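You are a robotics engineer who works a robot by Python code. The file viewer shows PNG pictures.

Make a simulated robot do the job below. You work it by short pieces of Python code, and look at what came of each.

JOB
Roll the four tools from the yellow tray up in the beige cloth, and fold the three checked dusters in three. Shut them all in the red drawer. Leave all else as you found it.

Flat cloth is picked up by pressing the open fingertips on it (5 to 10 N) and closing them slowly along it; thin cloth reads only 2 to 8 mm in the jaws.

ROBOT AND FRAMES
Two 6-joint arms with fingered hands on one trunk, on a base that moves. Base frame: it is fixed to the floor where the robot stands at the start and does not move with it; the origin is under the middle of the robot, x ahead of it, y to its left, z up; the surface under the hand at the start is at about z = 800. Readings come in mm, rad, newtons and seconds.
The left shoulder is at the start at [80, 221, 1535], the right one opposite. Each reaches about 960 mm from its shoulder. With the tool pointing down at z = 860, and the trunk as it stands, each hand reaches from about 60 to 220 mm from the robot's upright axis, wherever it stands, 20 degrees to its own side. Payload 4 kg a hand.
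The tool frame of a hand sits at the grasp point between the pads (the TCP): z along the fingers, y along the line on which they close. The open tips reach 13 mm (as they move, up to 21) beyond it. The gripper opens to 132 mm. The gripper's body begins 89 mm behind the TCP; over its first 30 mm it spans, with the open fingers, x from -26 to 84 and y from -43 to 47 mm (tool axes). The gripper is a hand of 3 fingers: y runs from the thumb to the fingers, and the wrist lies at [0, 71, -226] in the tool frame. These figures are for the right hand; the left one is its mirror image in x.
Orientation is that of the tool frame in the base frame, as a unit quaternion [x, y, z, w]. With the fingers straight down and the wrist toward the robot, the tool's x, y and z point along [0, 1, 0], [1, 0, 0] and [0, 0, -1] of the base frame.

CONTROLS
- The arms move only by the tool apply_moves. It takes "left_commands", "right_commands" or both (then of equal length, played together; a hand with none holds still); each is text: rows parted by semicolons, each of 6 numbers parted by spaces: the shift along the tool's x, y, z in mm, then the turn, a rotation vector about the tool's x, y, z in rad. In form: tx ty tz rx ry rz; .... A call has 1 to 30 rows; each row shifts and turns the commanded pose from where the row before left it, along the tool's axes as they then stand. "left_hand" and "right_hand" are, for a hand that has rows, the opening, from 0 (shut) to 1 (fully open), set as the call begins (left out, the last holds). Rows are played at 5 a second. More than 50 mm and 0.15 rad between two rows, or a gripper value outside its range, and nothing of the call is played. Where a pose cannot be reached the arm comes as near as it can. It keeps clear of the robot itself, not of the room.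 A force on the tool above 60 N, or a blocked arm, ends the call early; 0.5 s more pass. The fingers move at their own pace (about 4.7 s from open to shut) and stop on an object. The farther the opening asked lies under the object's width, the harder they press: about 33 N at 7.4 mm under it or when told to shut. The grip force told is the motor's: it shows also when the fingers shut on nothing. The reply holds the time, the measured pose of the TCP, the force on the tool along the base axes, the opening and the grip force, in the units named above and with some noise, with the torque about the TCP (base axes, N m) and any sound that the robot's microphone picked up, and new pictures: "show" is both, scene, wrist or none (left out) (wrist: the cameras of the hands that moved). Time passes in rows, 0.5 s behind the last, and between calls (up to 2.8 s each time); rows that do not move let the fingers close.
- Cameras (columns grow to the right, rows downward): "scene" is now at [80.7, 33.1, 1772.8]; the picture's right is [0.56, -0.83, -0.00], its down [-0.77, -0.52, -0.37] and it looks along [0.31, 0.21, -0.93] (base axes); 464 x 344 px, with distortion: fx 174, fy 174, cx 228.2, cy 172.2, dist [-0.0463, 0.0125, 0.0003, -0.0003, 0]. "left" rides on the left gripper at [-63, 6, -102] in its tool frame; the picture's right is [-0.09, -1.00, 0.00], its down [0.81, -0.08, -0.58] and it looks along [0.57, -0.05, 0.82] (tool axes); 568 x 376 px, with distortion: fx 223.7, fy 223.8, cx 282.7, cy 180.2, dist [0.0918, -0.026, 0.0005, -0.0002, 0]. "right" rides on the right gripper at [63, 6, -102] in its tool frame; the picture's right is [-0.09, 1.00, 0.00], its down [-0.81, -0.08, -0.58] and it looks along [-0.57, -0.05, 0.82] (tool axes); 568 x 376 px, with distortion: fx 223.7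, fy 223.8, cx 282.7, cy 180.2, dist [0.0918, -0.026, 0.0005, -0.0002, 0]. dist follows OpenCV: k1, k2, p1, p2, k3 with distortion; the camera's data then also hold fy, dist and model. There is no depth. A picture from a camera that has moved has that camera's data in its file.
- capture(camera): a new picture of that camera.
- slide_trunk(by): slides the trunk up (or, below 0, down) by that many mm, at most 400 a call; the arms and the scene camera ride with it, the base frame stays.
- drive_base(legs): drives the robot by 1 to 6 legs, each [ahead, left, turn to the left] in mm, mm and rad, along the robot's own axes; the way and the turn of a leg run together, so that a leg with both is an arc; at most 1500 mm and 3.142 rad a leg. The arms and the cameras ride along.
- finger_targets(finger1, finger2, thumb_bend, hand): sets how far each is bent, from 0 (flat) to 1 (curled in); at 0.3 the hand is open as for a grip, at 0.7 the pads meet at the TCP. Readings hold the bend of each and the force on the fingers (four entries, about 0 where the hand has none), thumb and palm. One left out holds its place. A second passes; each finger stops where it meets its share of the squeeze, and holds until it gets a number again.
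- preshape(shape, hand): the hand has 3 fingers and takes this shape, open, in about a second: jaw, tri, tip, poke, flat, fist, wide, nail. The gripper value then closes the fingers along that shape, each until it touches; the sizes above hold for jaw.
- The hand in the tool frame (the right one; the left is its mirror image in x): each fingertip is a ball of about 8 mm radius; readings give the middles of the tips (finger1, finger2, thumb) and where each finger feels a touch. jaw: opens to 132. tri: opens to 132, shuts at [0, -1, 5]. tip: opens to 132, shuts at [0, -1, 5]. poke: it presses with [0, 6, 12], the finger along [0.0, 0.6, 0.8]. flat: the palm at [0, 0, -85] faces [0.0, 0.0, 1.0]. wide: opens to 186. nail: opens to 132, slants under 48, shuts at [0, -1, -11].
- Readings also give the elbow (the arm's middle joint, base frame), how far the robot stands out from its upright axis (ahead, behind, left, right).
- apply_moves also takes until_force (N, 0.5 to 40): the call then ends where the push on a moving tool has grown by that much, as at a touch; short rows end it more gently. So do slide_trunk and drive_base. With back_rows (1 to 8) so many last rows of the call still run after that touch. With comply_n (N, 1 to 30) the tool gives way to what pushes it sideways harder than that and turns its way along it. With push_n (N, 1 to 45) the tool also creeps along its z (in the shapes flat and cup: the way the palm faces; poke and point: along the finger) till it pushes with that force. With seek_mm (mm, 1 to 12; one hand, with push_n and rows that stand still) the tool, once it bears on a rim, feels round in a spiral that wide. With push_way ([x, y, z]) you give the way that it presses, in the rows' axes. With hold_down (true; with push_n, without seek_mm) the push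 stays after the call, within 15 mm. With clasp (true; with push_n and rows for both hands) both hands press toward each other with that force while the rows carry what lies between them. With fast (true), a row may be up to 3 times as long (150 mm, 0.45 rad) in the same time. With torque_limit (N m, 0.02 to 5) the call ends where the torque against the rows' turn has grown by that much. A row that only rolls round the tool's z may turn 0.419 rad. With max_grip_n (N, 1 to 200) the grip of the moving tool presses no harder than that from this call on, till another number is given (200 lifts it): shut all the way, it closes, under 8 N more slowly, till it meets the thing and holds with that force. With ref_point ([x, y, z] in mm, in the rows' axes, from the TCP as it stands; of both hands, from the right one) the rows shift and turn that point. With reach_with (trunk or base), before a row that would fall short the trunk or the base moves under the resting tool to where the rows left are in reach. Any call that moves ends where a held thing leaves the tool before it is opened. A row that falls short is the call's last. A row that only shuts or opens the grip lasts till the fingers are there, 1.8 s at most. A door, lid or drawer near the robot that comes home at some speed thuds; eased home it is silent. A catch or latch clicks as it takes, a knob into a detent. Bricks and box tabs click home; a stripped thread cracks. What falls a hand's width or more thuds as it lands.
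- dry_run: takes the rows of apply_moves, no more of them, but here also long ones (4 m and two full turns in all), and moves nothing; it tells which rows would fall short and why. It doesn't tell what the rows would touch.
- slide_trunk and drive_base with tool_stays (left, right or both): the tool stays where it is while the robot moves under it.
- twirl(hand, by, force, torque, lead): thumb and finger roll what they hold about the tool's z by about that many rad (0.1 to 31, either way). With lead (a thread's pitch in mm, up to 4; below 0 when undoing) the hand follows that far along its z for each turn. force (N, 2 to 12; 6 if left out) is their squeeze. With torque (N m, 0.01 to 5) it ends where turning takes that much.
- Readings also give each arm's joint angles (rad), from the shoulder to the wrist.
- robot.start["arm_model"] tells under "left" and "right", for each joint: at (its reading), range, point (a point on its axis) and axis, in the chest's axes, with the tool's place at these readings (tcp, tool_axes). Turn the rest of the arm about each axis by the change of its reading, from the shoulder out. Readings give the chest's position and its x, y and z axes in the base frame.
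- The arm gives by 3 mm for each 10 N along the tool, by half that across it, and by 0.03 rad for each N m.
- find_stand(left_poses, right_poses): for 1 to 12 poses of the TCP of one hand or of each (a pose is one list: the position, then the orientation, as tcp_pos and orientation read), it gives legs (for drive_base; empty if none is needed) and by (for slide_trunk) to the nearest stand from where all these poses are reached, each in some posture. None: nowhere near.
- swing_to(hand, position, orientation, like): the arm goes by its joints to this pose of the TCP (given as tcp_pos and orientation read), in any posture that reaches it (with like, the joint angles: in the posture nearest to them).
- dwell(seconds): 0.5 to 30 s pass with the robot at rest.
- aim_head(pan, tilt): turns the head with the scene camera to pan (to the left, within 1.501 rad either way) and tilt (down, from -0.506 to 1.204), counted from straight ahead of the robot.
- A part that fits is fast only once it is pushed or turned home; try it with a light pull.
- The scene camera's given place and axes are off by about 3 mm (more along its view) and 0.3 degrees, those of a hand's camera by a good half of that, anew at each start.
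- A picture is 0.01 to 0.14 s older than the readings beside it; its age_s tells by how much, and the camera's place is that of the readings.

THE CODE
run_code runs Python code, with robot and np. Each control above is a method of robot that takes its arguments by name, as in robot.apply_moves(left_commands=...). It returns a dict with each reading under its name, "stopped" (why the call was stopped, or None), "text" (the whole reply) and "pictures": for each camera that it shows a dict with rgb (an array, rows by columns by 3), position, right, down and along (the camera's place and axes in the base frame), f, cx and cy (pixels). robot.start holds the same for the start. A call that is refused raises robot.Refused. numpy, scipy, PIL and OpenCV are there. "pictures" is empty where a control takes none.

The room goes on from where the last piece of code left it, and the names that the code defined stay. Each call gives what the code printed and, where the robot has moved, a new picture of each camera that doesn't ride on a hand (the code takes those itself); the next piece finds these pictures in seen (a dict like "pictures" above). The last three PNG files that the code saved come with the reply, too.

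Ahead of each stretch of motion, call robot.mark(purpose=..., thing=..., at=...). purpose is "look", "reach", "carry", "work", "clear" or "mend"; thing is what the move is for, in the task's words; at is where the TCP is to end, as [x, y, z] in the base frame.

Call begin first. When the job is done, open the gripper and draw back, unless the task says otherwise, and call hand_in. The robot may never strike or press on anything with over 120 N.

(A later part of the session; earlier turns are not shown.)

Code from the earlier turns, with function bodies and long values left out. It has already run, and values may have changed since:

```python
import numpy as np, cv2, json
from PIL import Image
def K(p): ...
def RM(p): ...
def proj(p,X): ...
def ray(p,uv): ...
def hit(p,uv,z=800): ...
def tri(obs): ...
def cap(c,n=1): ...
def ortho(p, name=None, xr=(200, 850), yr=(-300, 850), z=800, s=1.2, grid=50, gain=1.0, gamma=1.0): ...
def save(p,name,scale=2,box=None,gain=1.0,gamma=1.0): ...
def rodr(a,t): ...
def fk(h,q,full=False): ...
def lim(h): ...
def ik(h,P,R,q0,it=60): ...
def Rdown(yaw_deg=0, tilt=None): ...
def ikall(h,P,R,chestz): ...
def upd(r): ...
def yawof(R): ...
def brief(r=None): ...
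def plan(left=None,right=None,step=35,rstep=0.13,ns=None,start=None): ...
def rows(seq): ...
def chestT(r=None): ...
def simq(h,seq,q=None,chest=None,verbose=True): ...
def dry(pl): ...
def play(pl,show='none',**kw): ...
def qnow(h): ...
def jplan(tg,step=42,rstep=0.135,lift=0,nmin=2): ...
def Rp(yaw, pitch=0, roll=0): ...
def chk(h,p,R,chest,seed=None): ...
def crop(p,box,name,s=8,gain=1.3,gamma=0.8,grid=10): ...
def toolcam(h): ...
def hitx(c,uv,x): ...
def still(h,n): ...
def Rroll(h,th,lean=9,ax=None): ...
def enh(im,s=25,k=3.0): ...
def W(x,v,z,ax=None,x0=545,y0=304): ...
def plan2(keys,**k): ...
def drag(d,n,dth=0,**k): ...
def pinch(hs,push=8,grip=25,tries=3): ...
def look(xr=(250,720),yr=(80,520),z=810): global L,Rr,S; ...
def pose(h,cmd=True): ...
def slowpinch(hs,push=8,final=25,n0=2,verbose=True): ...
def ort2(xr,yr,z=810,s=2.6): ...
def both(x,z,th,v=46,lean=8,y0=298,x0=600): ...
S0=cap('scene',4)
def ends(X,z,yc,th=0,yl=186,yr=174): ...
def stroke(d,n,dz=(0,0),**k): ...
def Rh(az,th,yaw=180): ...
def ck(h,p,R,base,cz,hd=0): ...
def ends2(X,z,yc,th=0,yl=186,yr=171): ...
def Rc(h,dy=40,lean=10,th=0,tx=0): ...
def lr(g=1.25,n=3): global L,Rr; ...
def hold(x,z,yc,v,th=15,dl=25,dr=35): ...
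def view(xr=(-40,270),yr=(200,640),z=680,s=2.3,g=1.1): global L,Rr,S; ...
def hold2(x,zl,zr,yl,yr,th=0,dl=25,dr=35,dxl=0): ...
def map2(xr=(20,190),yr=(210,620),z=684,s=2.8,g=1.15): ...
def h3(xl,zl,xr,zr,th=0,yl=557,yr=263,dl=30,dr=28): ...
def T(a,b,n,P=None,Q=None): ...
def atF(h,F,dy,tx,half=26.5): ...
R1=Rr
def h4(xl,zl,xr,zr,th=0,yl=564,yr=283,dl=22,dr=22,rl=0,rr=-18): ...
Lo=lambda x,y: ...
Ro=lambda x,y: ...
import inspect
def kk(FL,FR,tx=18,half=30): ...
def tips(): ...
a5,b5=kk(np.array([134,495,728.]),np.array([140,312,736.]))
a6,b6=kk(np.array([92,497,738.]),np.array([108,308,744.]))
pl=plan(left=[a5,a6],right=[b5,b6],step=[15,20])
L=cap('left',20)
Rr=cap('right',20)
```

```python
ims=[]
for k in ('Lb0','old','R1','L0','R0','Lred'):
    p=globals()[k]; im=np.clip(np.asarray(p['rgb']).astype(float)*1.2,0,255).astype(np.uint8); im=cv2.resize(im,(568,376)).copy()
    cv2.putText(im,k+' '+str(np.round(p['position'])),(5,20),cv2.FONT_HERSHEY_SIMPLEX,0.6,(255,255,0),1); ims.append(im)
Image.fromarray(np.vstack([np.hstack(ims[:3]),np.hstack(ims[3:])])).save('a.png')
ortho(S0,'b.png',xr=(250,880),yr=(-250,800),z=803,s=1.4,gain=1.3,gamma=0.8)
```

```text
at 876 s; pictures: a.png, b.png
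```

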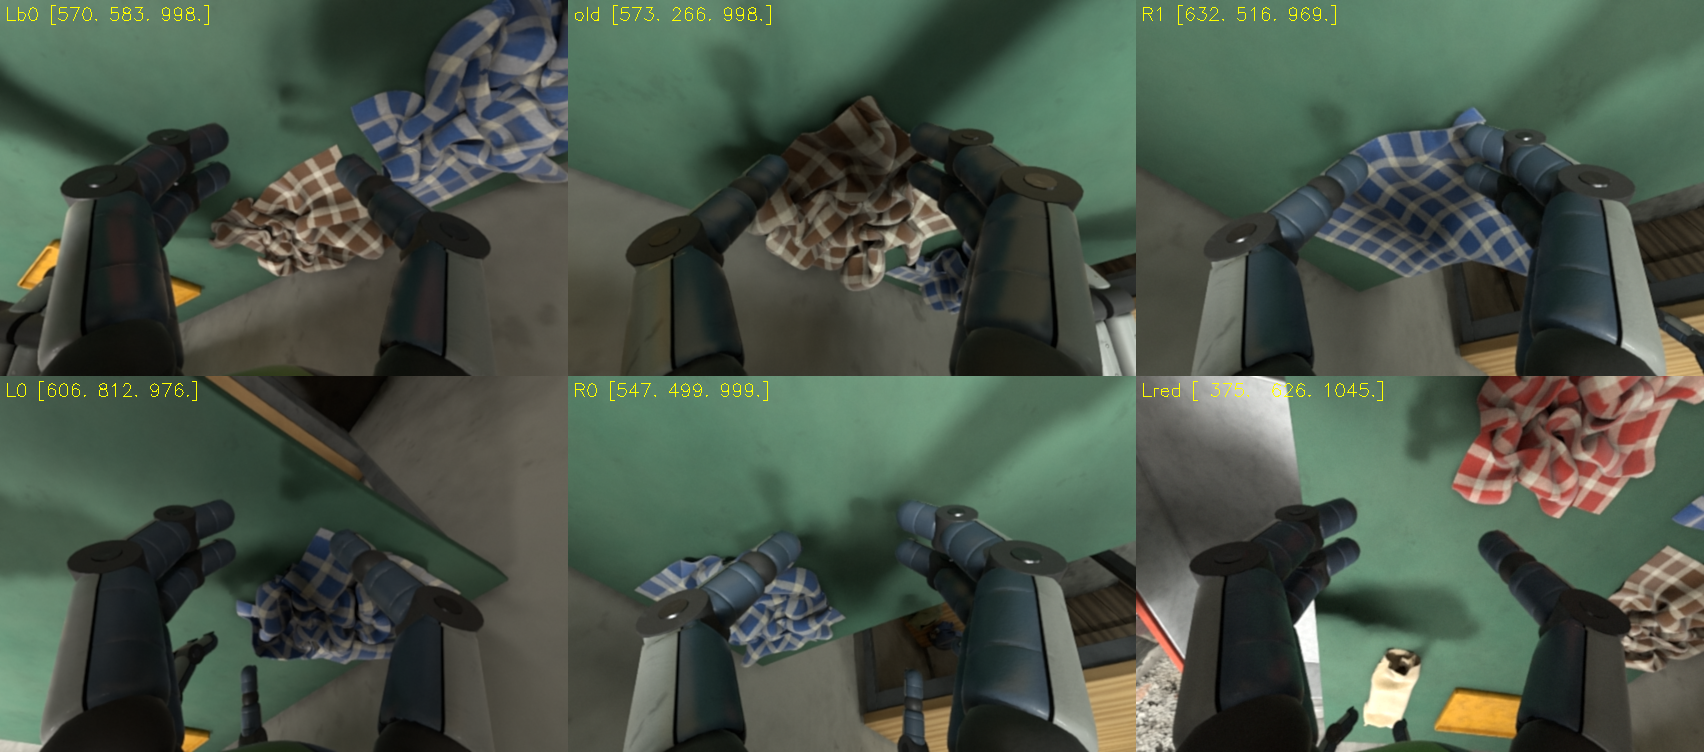

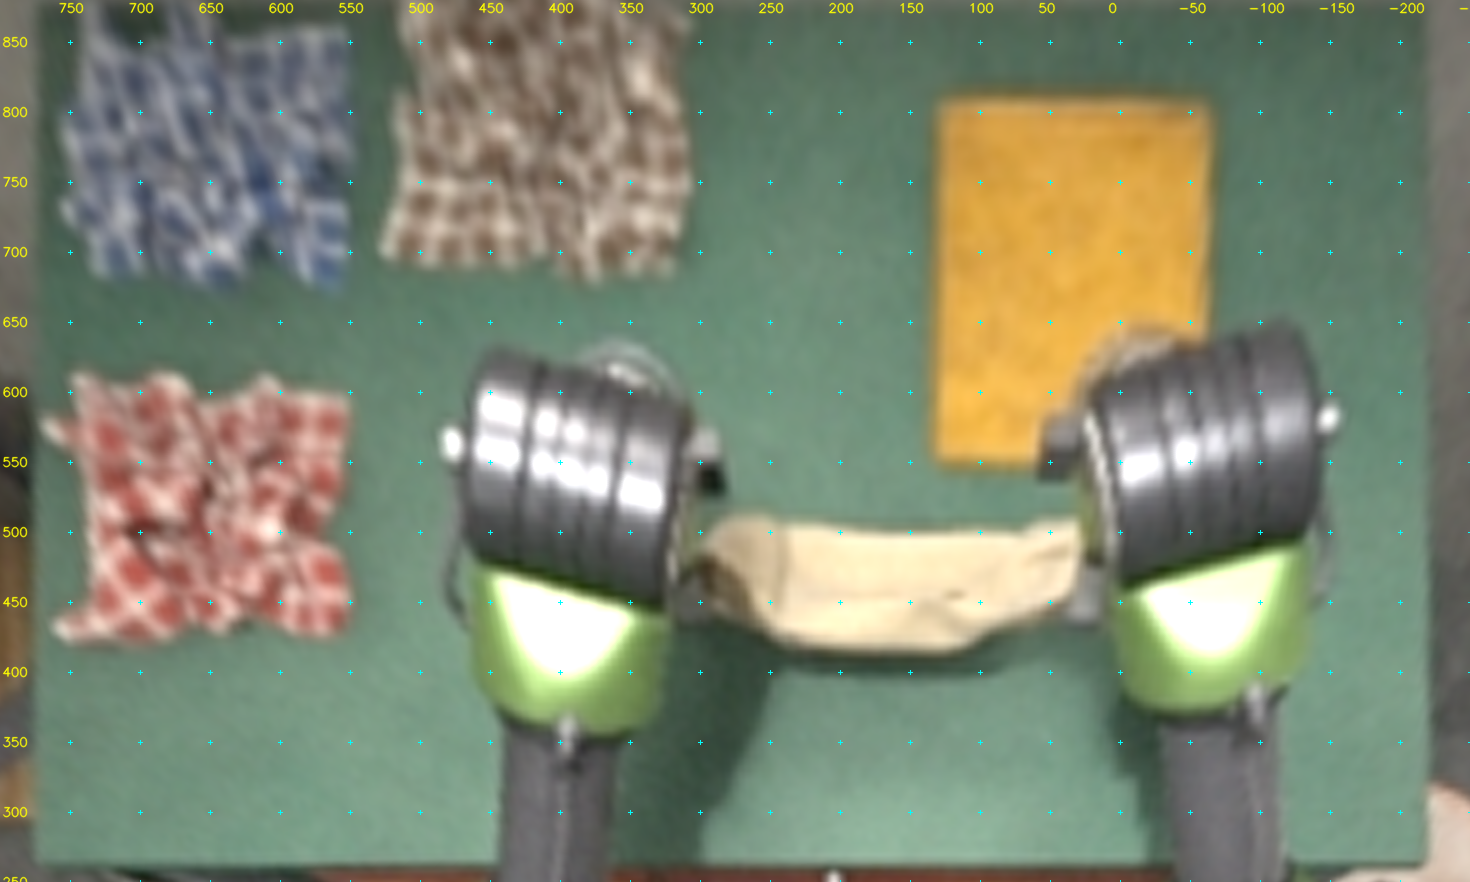

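```python
ortho(R1,'a.png',xr=(380,800),yr=(380,860),z=804,s=2.3,grid=50,gain=1.6,gamma=0.8)
crop(R1,(160,90,420,300),'b.png',5,1.7,0.8,grid=20)
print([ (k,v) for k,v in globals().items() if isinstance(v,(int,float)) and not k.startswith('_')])
import os,glob; print(glob.glob('*.png'))
```

```text
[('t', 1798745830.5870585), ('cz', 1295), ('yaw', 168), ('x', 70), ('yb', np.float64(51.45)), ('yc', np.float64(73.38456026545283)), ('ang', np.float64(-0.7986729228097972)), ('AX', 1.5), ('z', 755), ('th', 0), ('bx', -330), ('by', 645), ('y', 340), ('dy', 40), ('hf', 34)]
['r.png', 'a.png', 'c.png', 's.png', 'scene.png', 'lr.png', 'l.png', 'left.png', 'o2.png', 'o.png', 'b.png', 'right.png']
at 876 s; pictures: a.png, b.png
```

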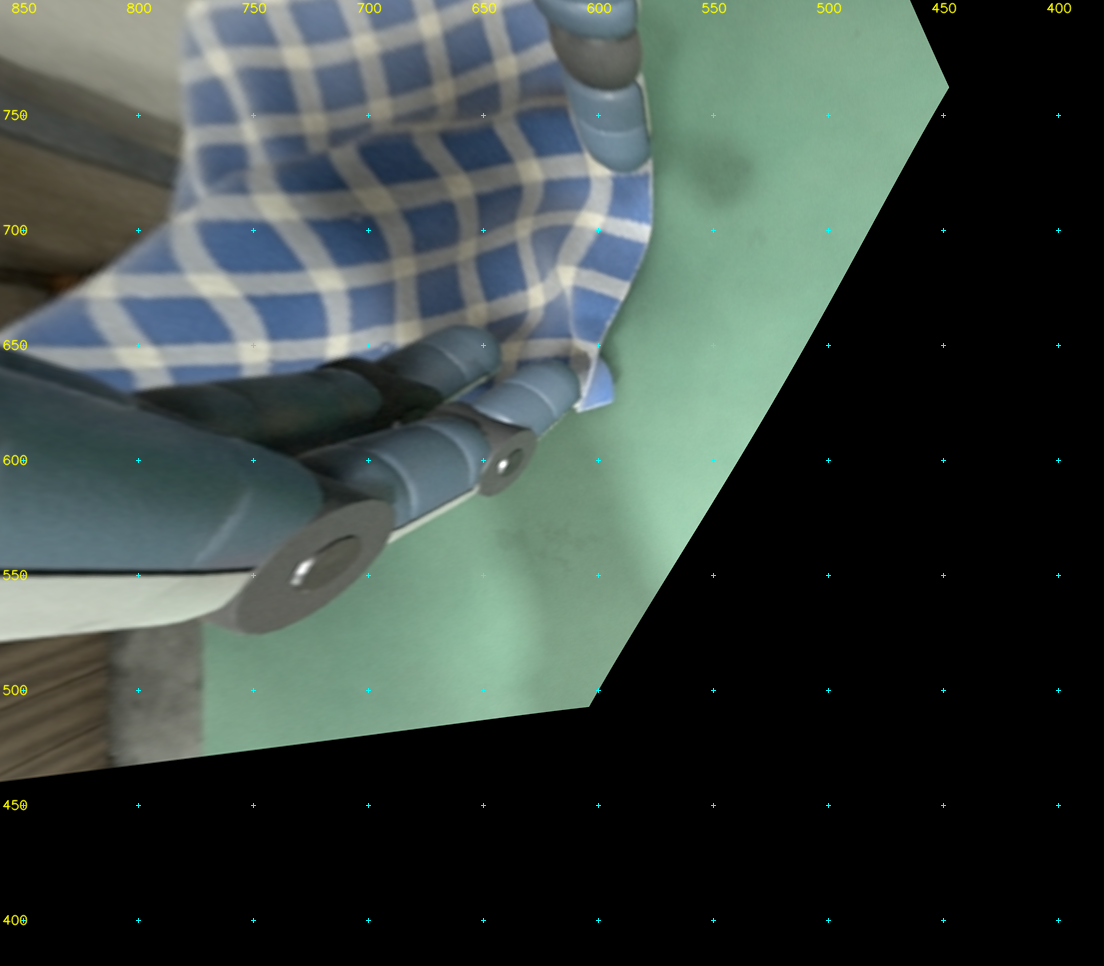

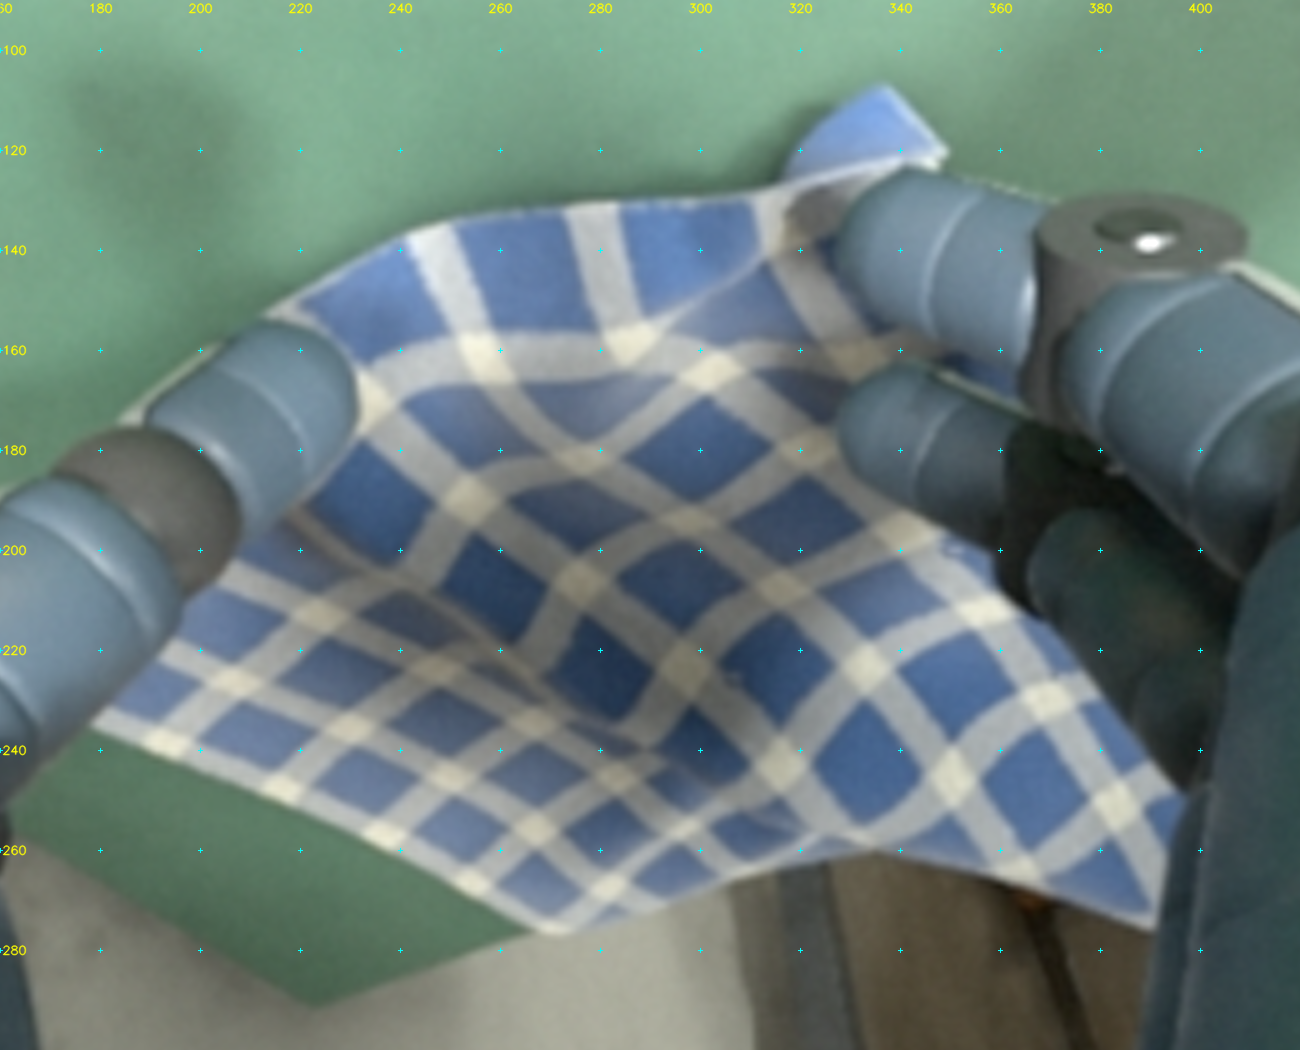

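```python
a7,b7=kk(np.array([82,498,722.]),np.array([99,306,730.])); a8,b8=kk(np.array([87,498,704.5]),np.array([106,306,706.]))
a9,b9=kk(np.array([58,498,703.]),np.array([72,306,704.]))
dry(plan(left=[a7,a8,a9],right=[b7,b8,b9],step=[12,7,6]))
r=play(plan(left=[a7,a8],right=[b7,b8],step=[12,7])); brief(); tips()
lr(1.3,10)
```

```text
every row is in reach
left fingertips at the last pose, as now bent (base frame): [[54.0, 510.0, 703.0], [59.0, 486.0, 702.0], [116.0, 514.0, 723.0]]
right fingertips at the last pose, as now bent (base frame): [[65.0, 296.0, 703.0], [73.0, 318.0, 703.0], [127.0, 286.0, 724.0]]
t 877.5 stopped None base [-307.8, 543.9, 0.004] chest z 1381.4
  left [112.8, 505.2, 718.3] yaw -164.8 z [ 0.3   0.09 -0.95] F [-0.2, -0.5, 0.0] open 47.8 grip 0.0 ff [0.0, 0.1, 0.0, 0.1, 0.0, 0.0] q [-0.96 -0.02  1.42 -1.04 -1.19 -1.6 ]
  right [130.7, 297.2, 719.3] yaw 160.3 z [ 0.28 -0.1  -0.95] F [-1.4, 0.5, 1.3] open 48.1 grip 0.0 ff [0.1, 0.0, 0.0, 0.1, 0.1, 0.0] q [-0.08 -0.36  1.74 -0.75 -0.54 -2.23]
  >> left joints allow a turn about the tool's z of: [1.047, -0.698]
  >> right joints allow a turn about the tool's z of: [5.76, -0.175]
  >> stops so far: 1
left [[82.8, 509.8, 704.4], [88.0, 486.0, 703.2], [144.2, 513.6, 725.2]]
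right [[99.6, 295.1, 705.0], [107.4, 318.3, 705.1], [161.0, 285.9, 726.0]]
at 878 s; pictures: scene, lr.png
```

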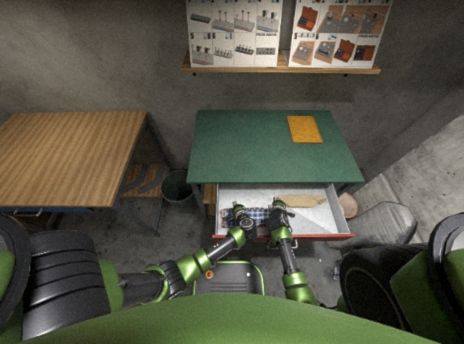

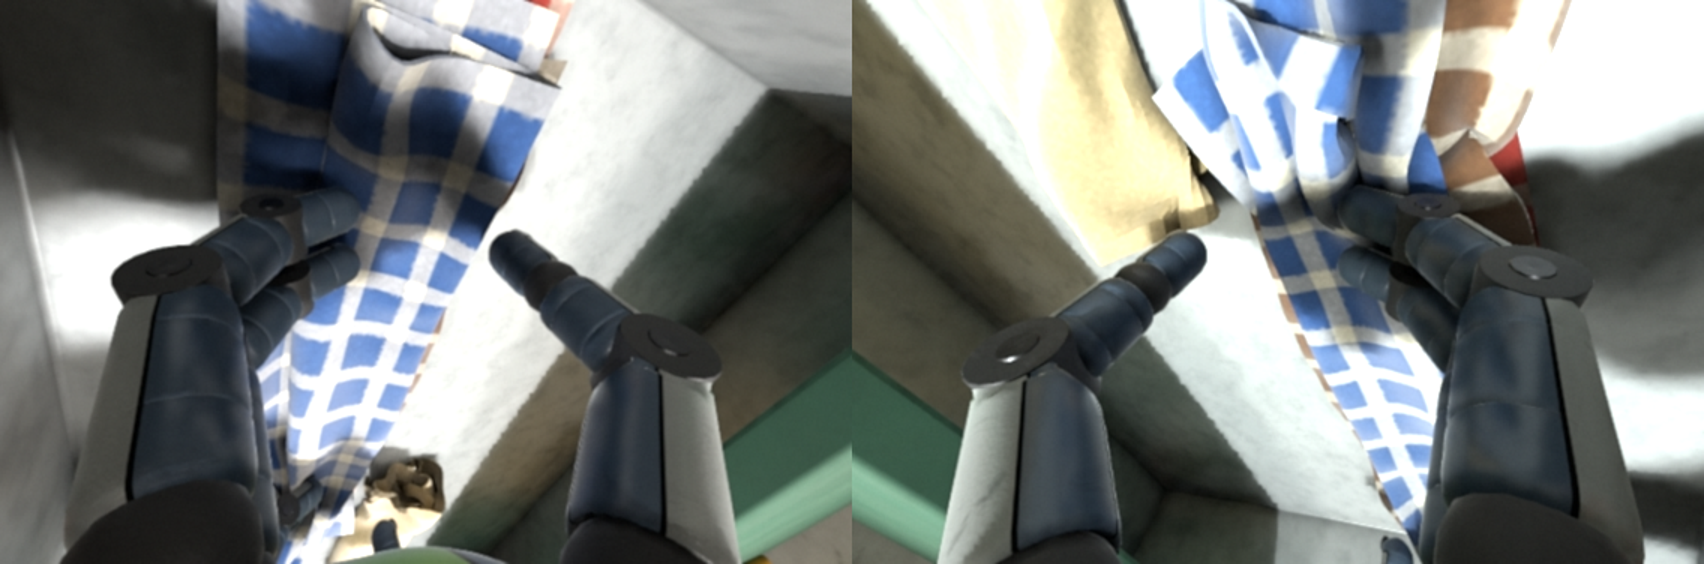

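```python
L=cap('left',30); Rr=cap('right',30)
crop(L,(200,0,390,130),'a.png',7,1.35,0.8,grid=10)
crop(Rr,(200,0,400,170),'b.png',6,1.0,1.0,grid=10)
```

```text
at 878 s; pictures: a.png, b.png
```

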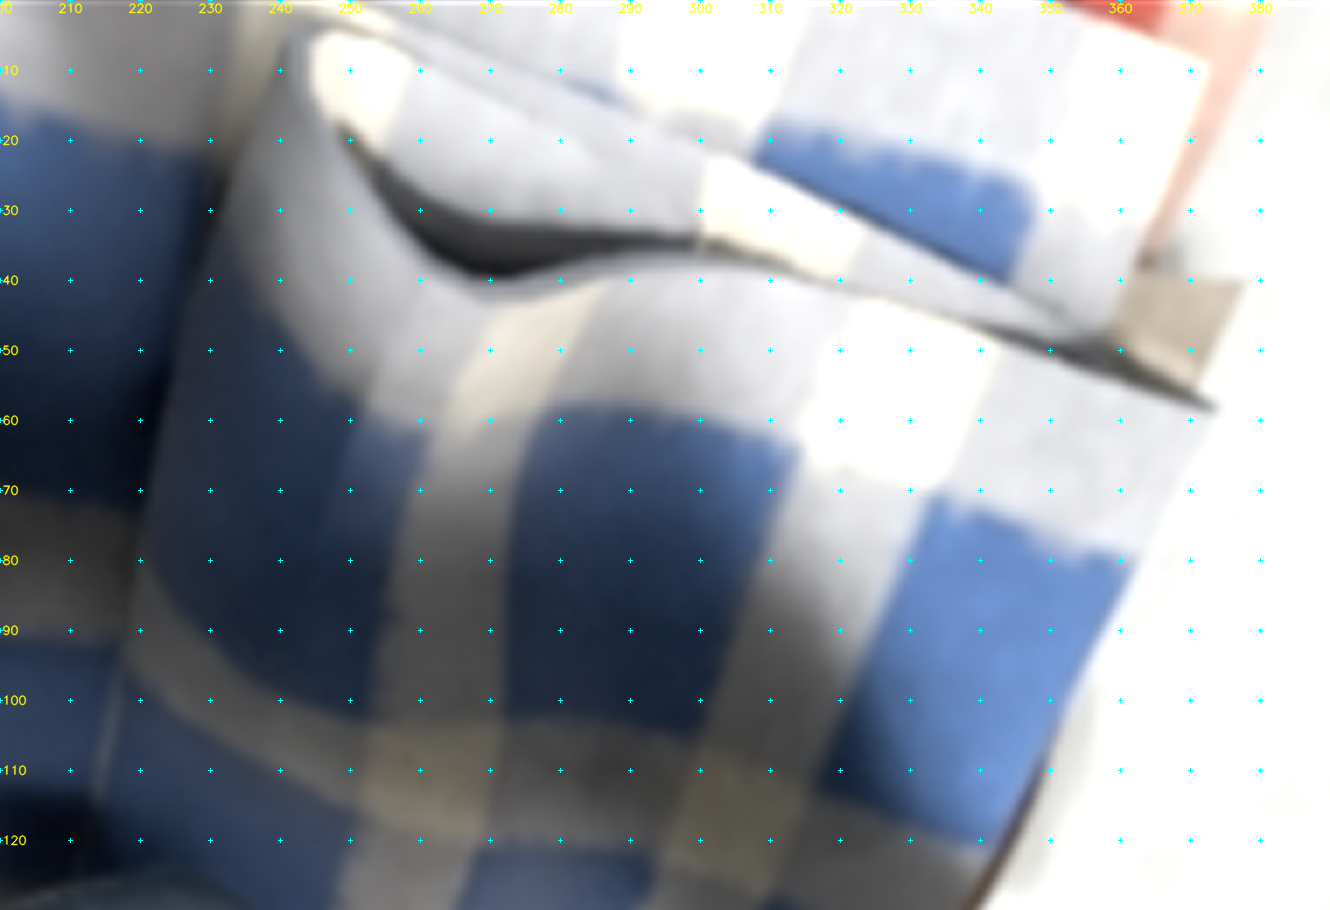

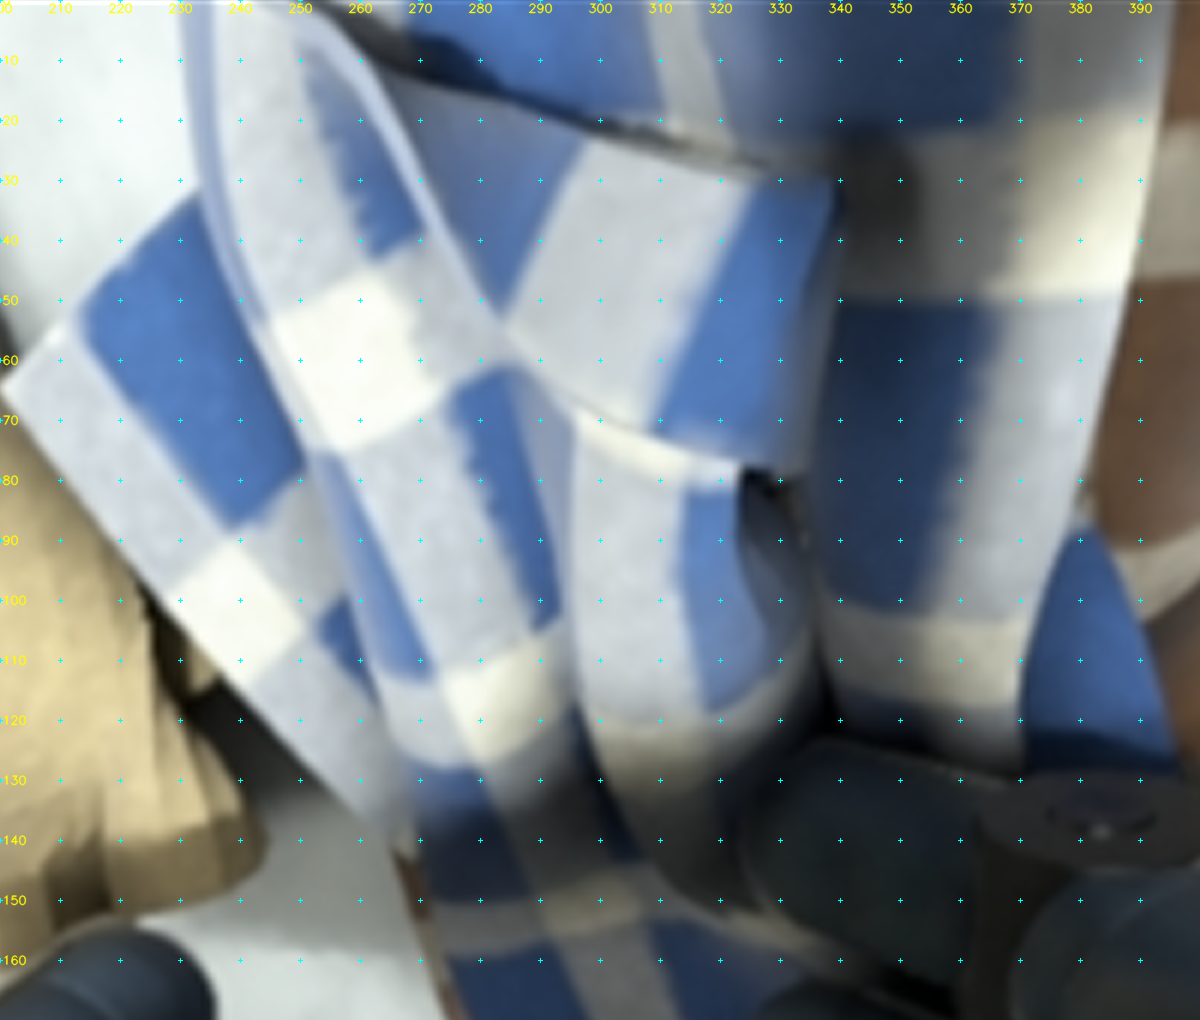

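```python
L=cap('left',60)
im=np.asarray(L['rgb'])[0:60,215:335]
big=cv2.resize(im.astype(np.float32),None,fx=11,fy=11,interpolation=cv2.INTER_CUBIC)
a=np.clip((big-120)/(235-120),0,1)*255
b=np.clip(big/140,0,1)**0.8*255
Image.fromarray(np.vstack([a,b]).astype(np.uint8)).save('a.png')
for uv in [(243,5),(288,24),(311,30),(270,42),(330,45),(373,58),(220,85)]:
    print(uv,[np.round(hit(L,uv,z)).tolist() for z in (695,702,710)])
```

```text
(243, 5) [[[80.0, 564.0, 695.0]], [[78.0, 564.0, 702.0]], [[77.0, 563.0, 710.0]]]
(288, 24) [[[100.0, 565.0, 695.0]], [[98.0, 565.0, 702.0]], [[95.0, 564.0, 710.0]]]
(311, 30) [[[112.0, 567.0, 695.0]], [[109.0, 567.0, 702.0]], [[105.0, 566.0, 710.0]]]
(270, 42) [[[94.0, 556.0, 695.0]], [[92.0, 556.0, 702.0]], [[90.0, 556.0, 710.0]]]
(330, 45) [[[124.0, 565.0, 695.0]], [[120.0, 565.0, 702.0]], [[116.0, 564.0, 710.0]]]
(373, 58) [[[152.0, 568.0, 695.0]], [[147.0, 567.0, 702.0]], [[141.0, 567.0, 710.0]]]
(220, 85) [[[76.0, 532.0, 695.0]], [[75.0, 533.0, 702.0]], [[74.0, 535.0, 710.0]]]
at 878 s; pictures: a.png
```

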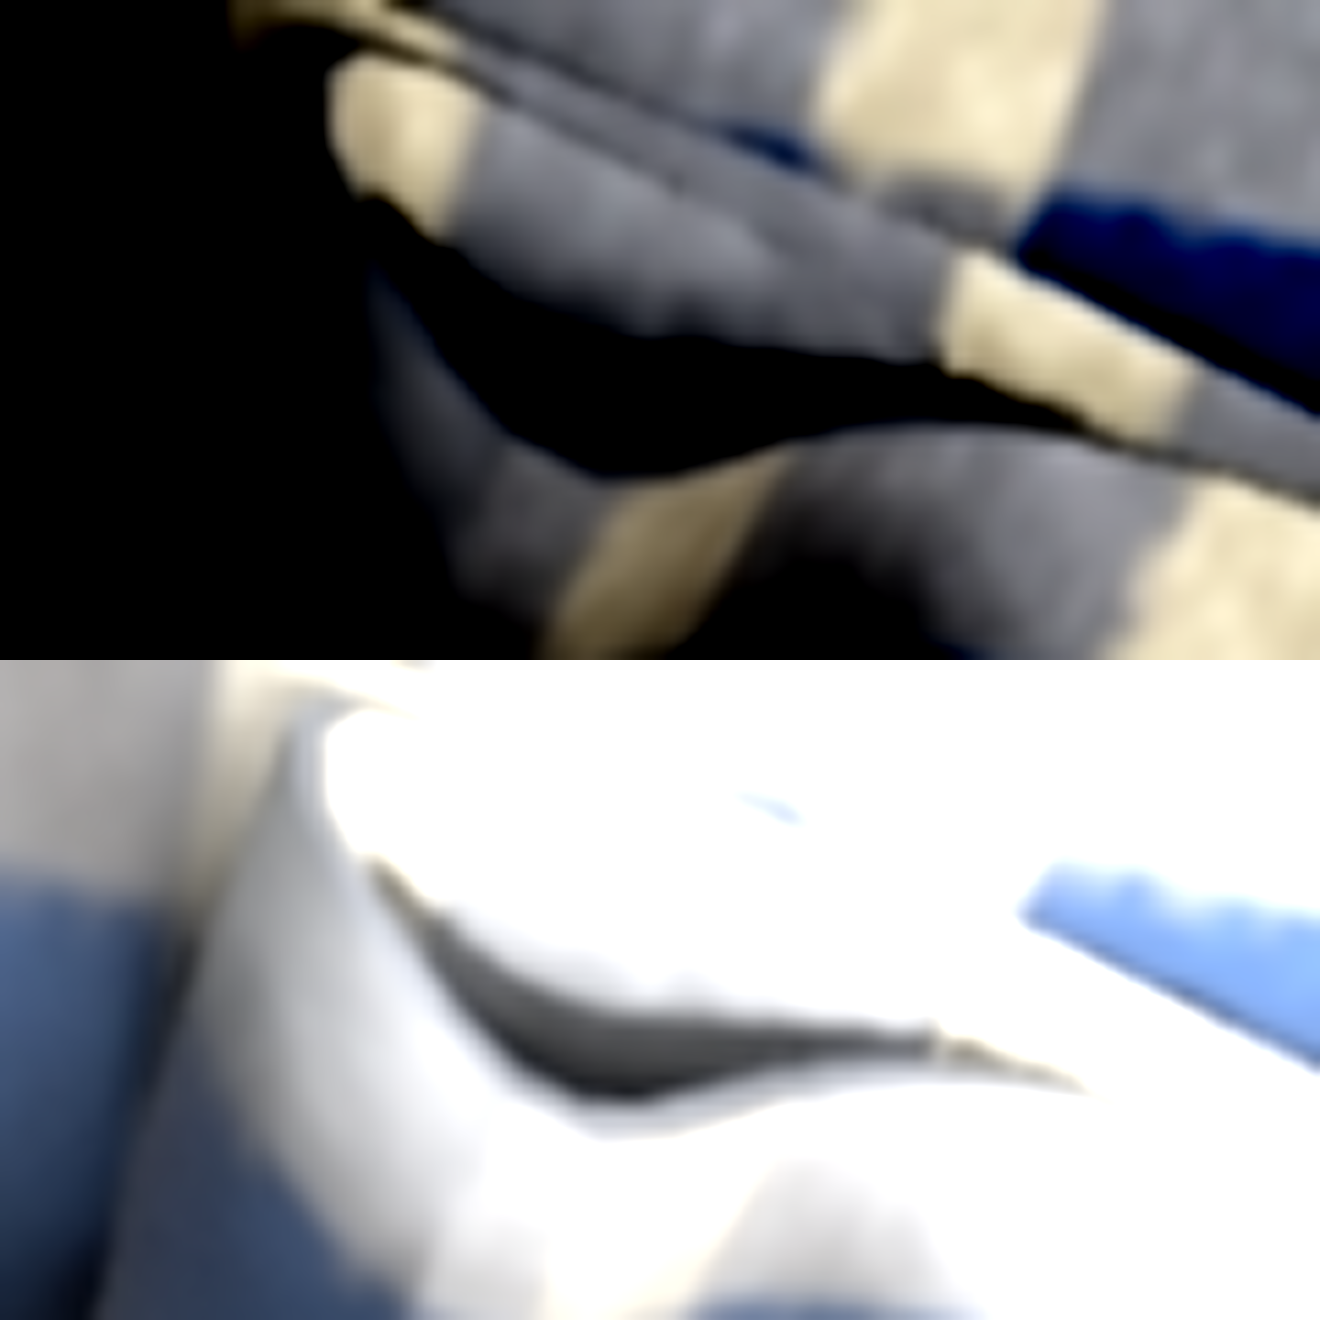

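```python
for uv in [(338,60),(338,30),(262,12),(305,45),(235,0),(323,78)]:
    print(uv,[np.round(hit(Rr,uv,z)).tolist() for z in (700,710,720)])
aA,bA=kk(np.array([100,498,704.]),np.array([118,306,705.5]),20); aB,bB=kk(np.array([146,498,702.]),np.array([158,306,703.]),27)
pl=plan(left=[aA,aB],right=[bA,bB],step=[6,6]); dry(pl)
```

```text
(338, 60) [[[93.0, 262.0, 700.0]], [[92.0, 261.0, 710.0]], [[90.0, 260.0, 720.0]]]
(338, 30) [[[90.0, 252.0, 700.0]], [[89.0, 252.0, 710.0]], [[88.0, 252.0, 720.0]]]
(262, 12) [[[118.0, 233.0, 700.0]], [[114.0, 234.0, 710.0]], [[110.0, 236.0, 720.0]]]
(305, 45) [[[105.0, 251.0, 700.0]], [[102.0, 251.0, 710.0]], [[100.0, 251.0, 720.0]]]
(235, 0) [[[127.0, 224.0, 700.0]], [[123.0, 226.0, 710.0]], [[118.0, 229.0, 720.0]]]
(323, 78) [[[101.0, 266.0, 700.0]], [[99.0, 265.0, 710.0]], [[97.0, 264.0, 720.0]]]
every row is in reach
left fingertips at the last pose, as now bent (base frame): [[142.0, 510.0, 702.0], [147.0, 486.0, 701.0], [200.0, 512.0, 731.0]]
right fingertips at the last pose, as now bent (base frame): [[152.0, 295.0, 703.0], [160.0, 317.0, 703.0], [210.0, 286.0, 734.0]]
at 878 s; pictures: scene
```

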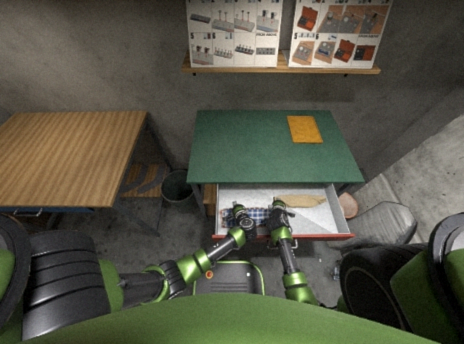

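```python
robot.mark(purpose='mend',thing='blue checked duster (roll the last tucked row out)',at=[float(v) for v in aB[0]])
r=play(pl); brief(); tips()
L=cap('left',20); Rr=cap('right',20)
crop(L,(0,0,320,330),'a.png',3,1.9,0.75,grid=20)
crop(Rr,(240,0,568,330),'b.png',3,1.2,0.8,grid=20)
map2(xr=(20,220),yr=(220,600),z=700,s=3,g=1.4)
```

```text
t 880.4 stopped None base [-307.8, 543.9, 0.004] chest z 1381.4
  left [170.0, 504.4, 720.1] yaw -165.1 z [ 0.44  0.11 -0.89] F [0.1, -0.2, -1.4] open 47.8 grip 0.0 ff [0.0, 0.0, 0.0, 0.0, 0.1, 0.0] q [-0.91  0.07  1.26 -1.24 -1.11 -1.49]
  right [180.9, 297.4, 722.0] yaw 159.9 z [ 0.43 -0.16 -0.89] F [-1.1, 0.1, 0.6] open 48.1 grip 0.1 ff [0.0, 0.0, 0.0, 0.0, 0.0, 0.0] q [-0.12 -0.28  1.61 -1.17 -0.46 -1.82]
  >> left joints allow a turn about the tool's z of: [1.047, -0.349]
  >> right joints allow a turn about the tool's z of: [0.524, -0.175]
  >> stops so far: 1
left [[141.4, 509.5, 701.7], [147.6, 485.9, 701.0], [200.1, 512.3, 731.8]]
right [[152.4, 294.7, 703.1], [160.3, 317.7, 703.2], [209.6, 286.5, 733.9]]
at 881 s; pictures: scene, a.png, b.png, o.png
```

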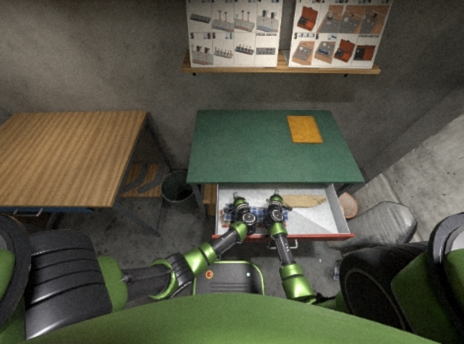

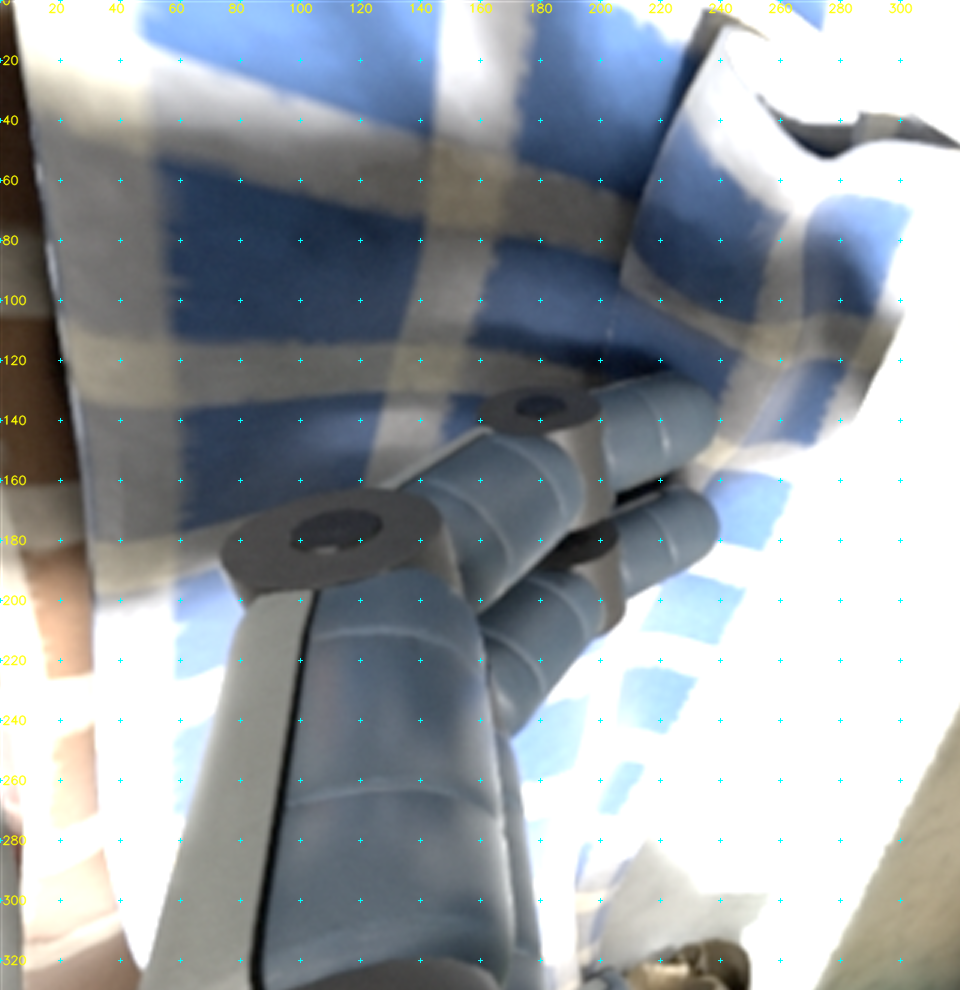

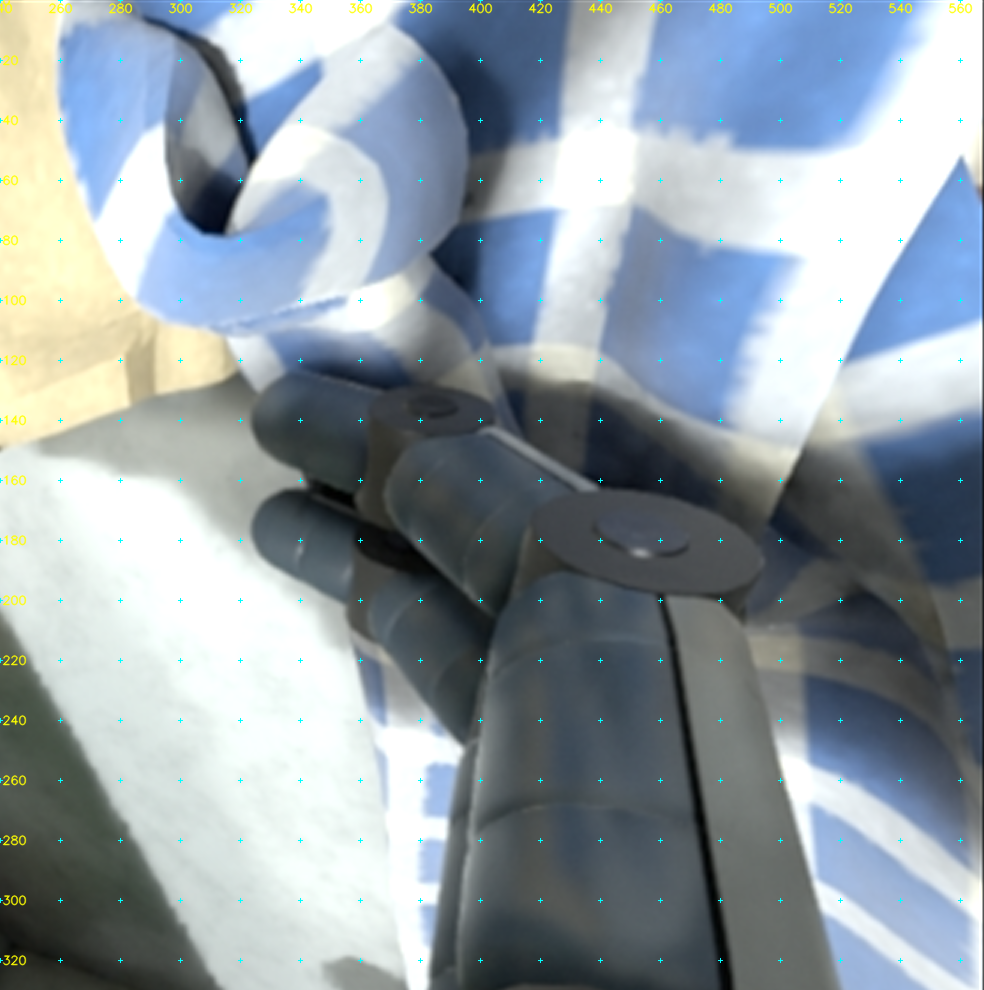

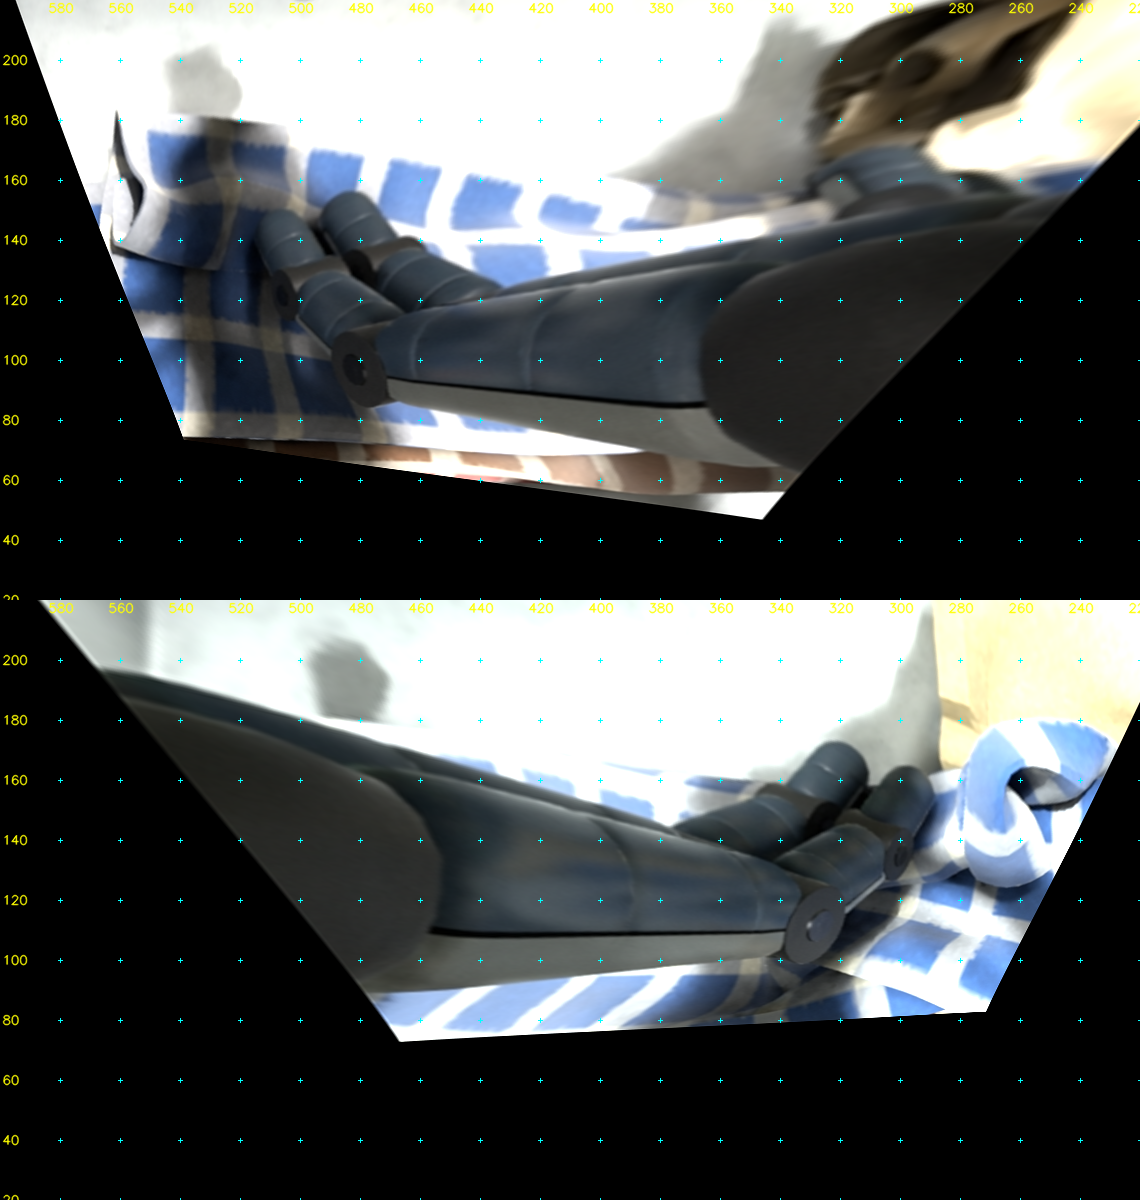

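```python
aC,bC=kk(np.array([142,498,735.]),np.array([154,306,738.]),22)
aD=(np.array([135,535,790.]),Rc('left',20,0,0,0)); bD=(np.array([135,275,795.]),Rc('right',24,0,0,0))
pl=plan(left=[aC,aD],right=[bC,bD],step=[15,25]); dry(pl)
```

```text
every row is in reach
left fingertips at the last pose, as now bent (base frame): [[101.0, 535.0, 785.0], [109.0, 513.0, 785.0], [166.0, 546.0, 786.0]]
right fingertips at the last pose, as now bent (base frame): [[101.0, 277.0, 790.0], [110.0, 299.0, 790.0], [165.0, 261.0, 791.0]]
at 881 s; pictures: scene
```

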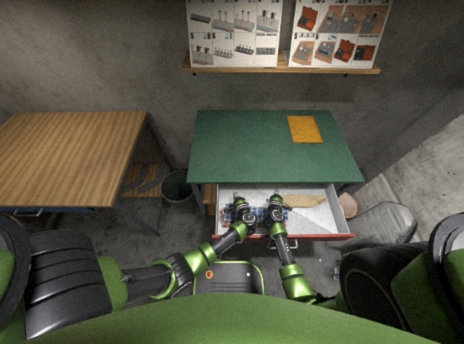

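```python
robot.mark(purpose='mend',thing='blue checked duster (come over the ends of its top layer)',at=[135,535,790])
r=play(pl); brief(); tips()
L=cap('left',30); Rr=cap('right',30)
crop(L,(170,30,400,260),'a.png',5,1.1,0.9,grid=10)
crop(Rr,(190,20,420,250),'b.png',5,1.05,0.9,grid=10)
map2(xr=(20,230),yr=(190,610),z=704,s=2.8,g=1.1)
```

```text
t 882.6 stopped None base [-307.8, 543.9, 0.004] chest z 1381.4
  left [134.7, 534.4, 790.4] yaw -160.4 z [-0. -0. -1.] F [-0.7, 0.3, -0.3] open 47.8 grip 0.1 ff [0.0, 0.1, 0.0, 0.1, 0.0, 0.0] q [-0.71  0.02  1.69 -0.61 -1.36 -2.06]
  right [135.1, 274.2, 795.0] yaw 155.9 z [ 0. -0. -1.] F [-0.5, 0.6, 0.9] open 48.1 grip 0.0 ff [0.0, 0.0, 0.0, 0.0, 0.0, 0.1] q [ 0.07 -0.22  1.95 -0.26 -1.06 -2.74]
  >> left joints allow a turn about the tool's z of: [0.698, -1.047]
  >> right joints allow a turn about the tool's z of: [1.571, -0.175]
  >> stops so far: 1
left [[100.6, 535.3, 786.0], [108.4, 512.2, 785.3], [165.8, 545.4, 786.7]]
right [[101.2, 275.8, 789.9], [110.8, 298.2, 790.2], [164.9, 260.4, 791.7]]
at 883 s; pictures: scene, a.png, b.png, o.png
```

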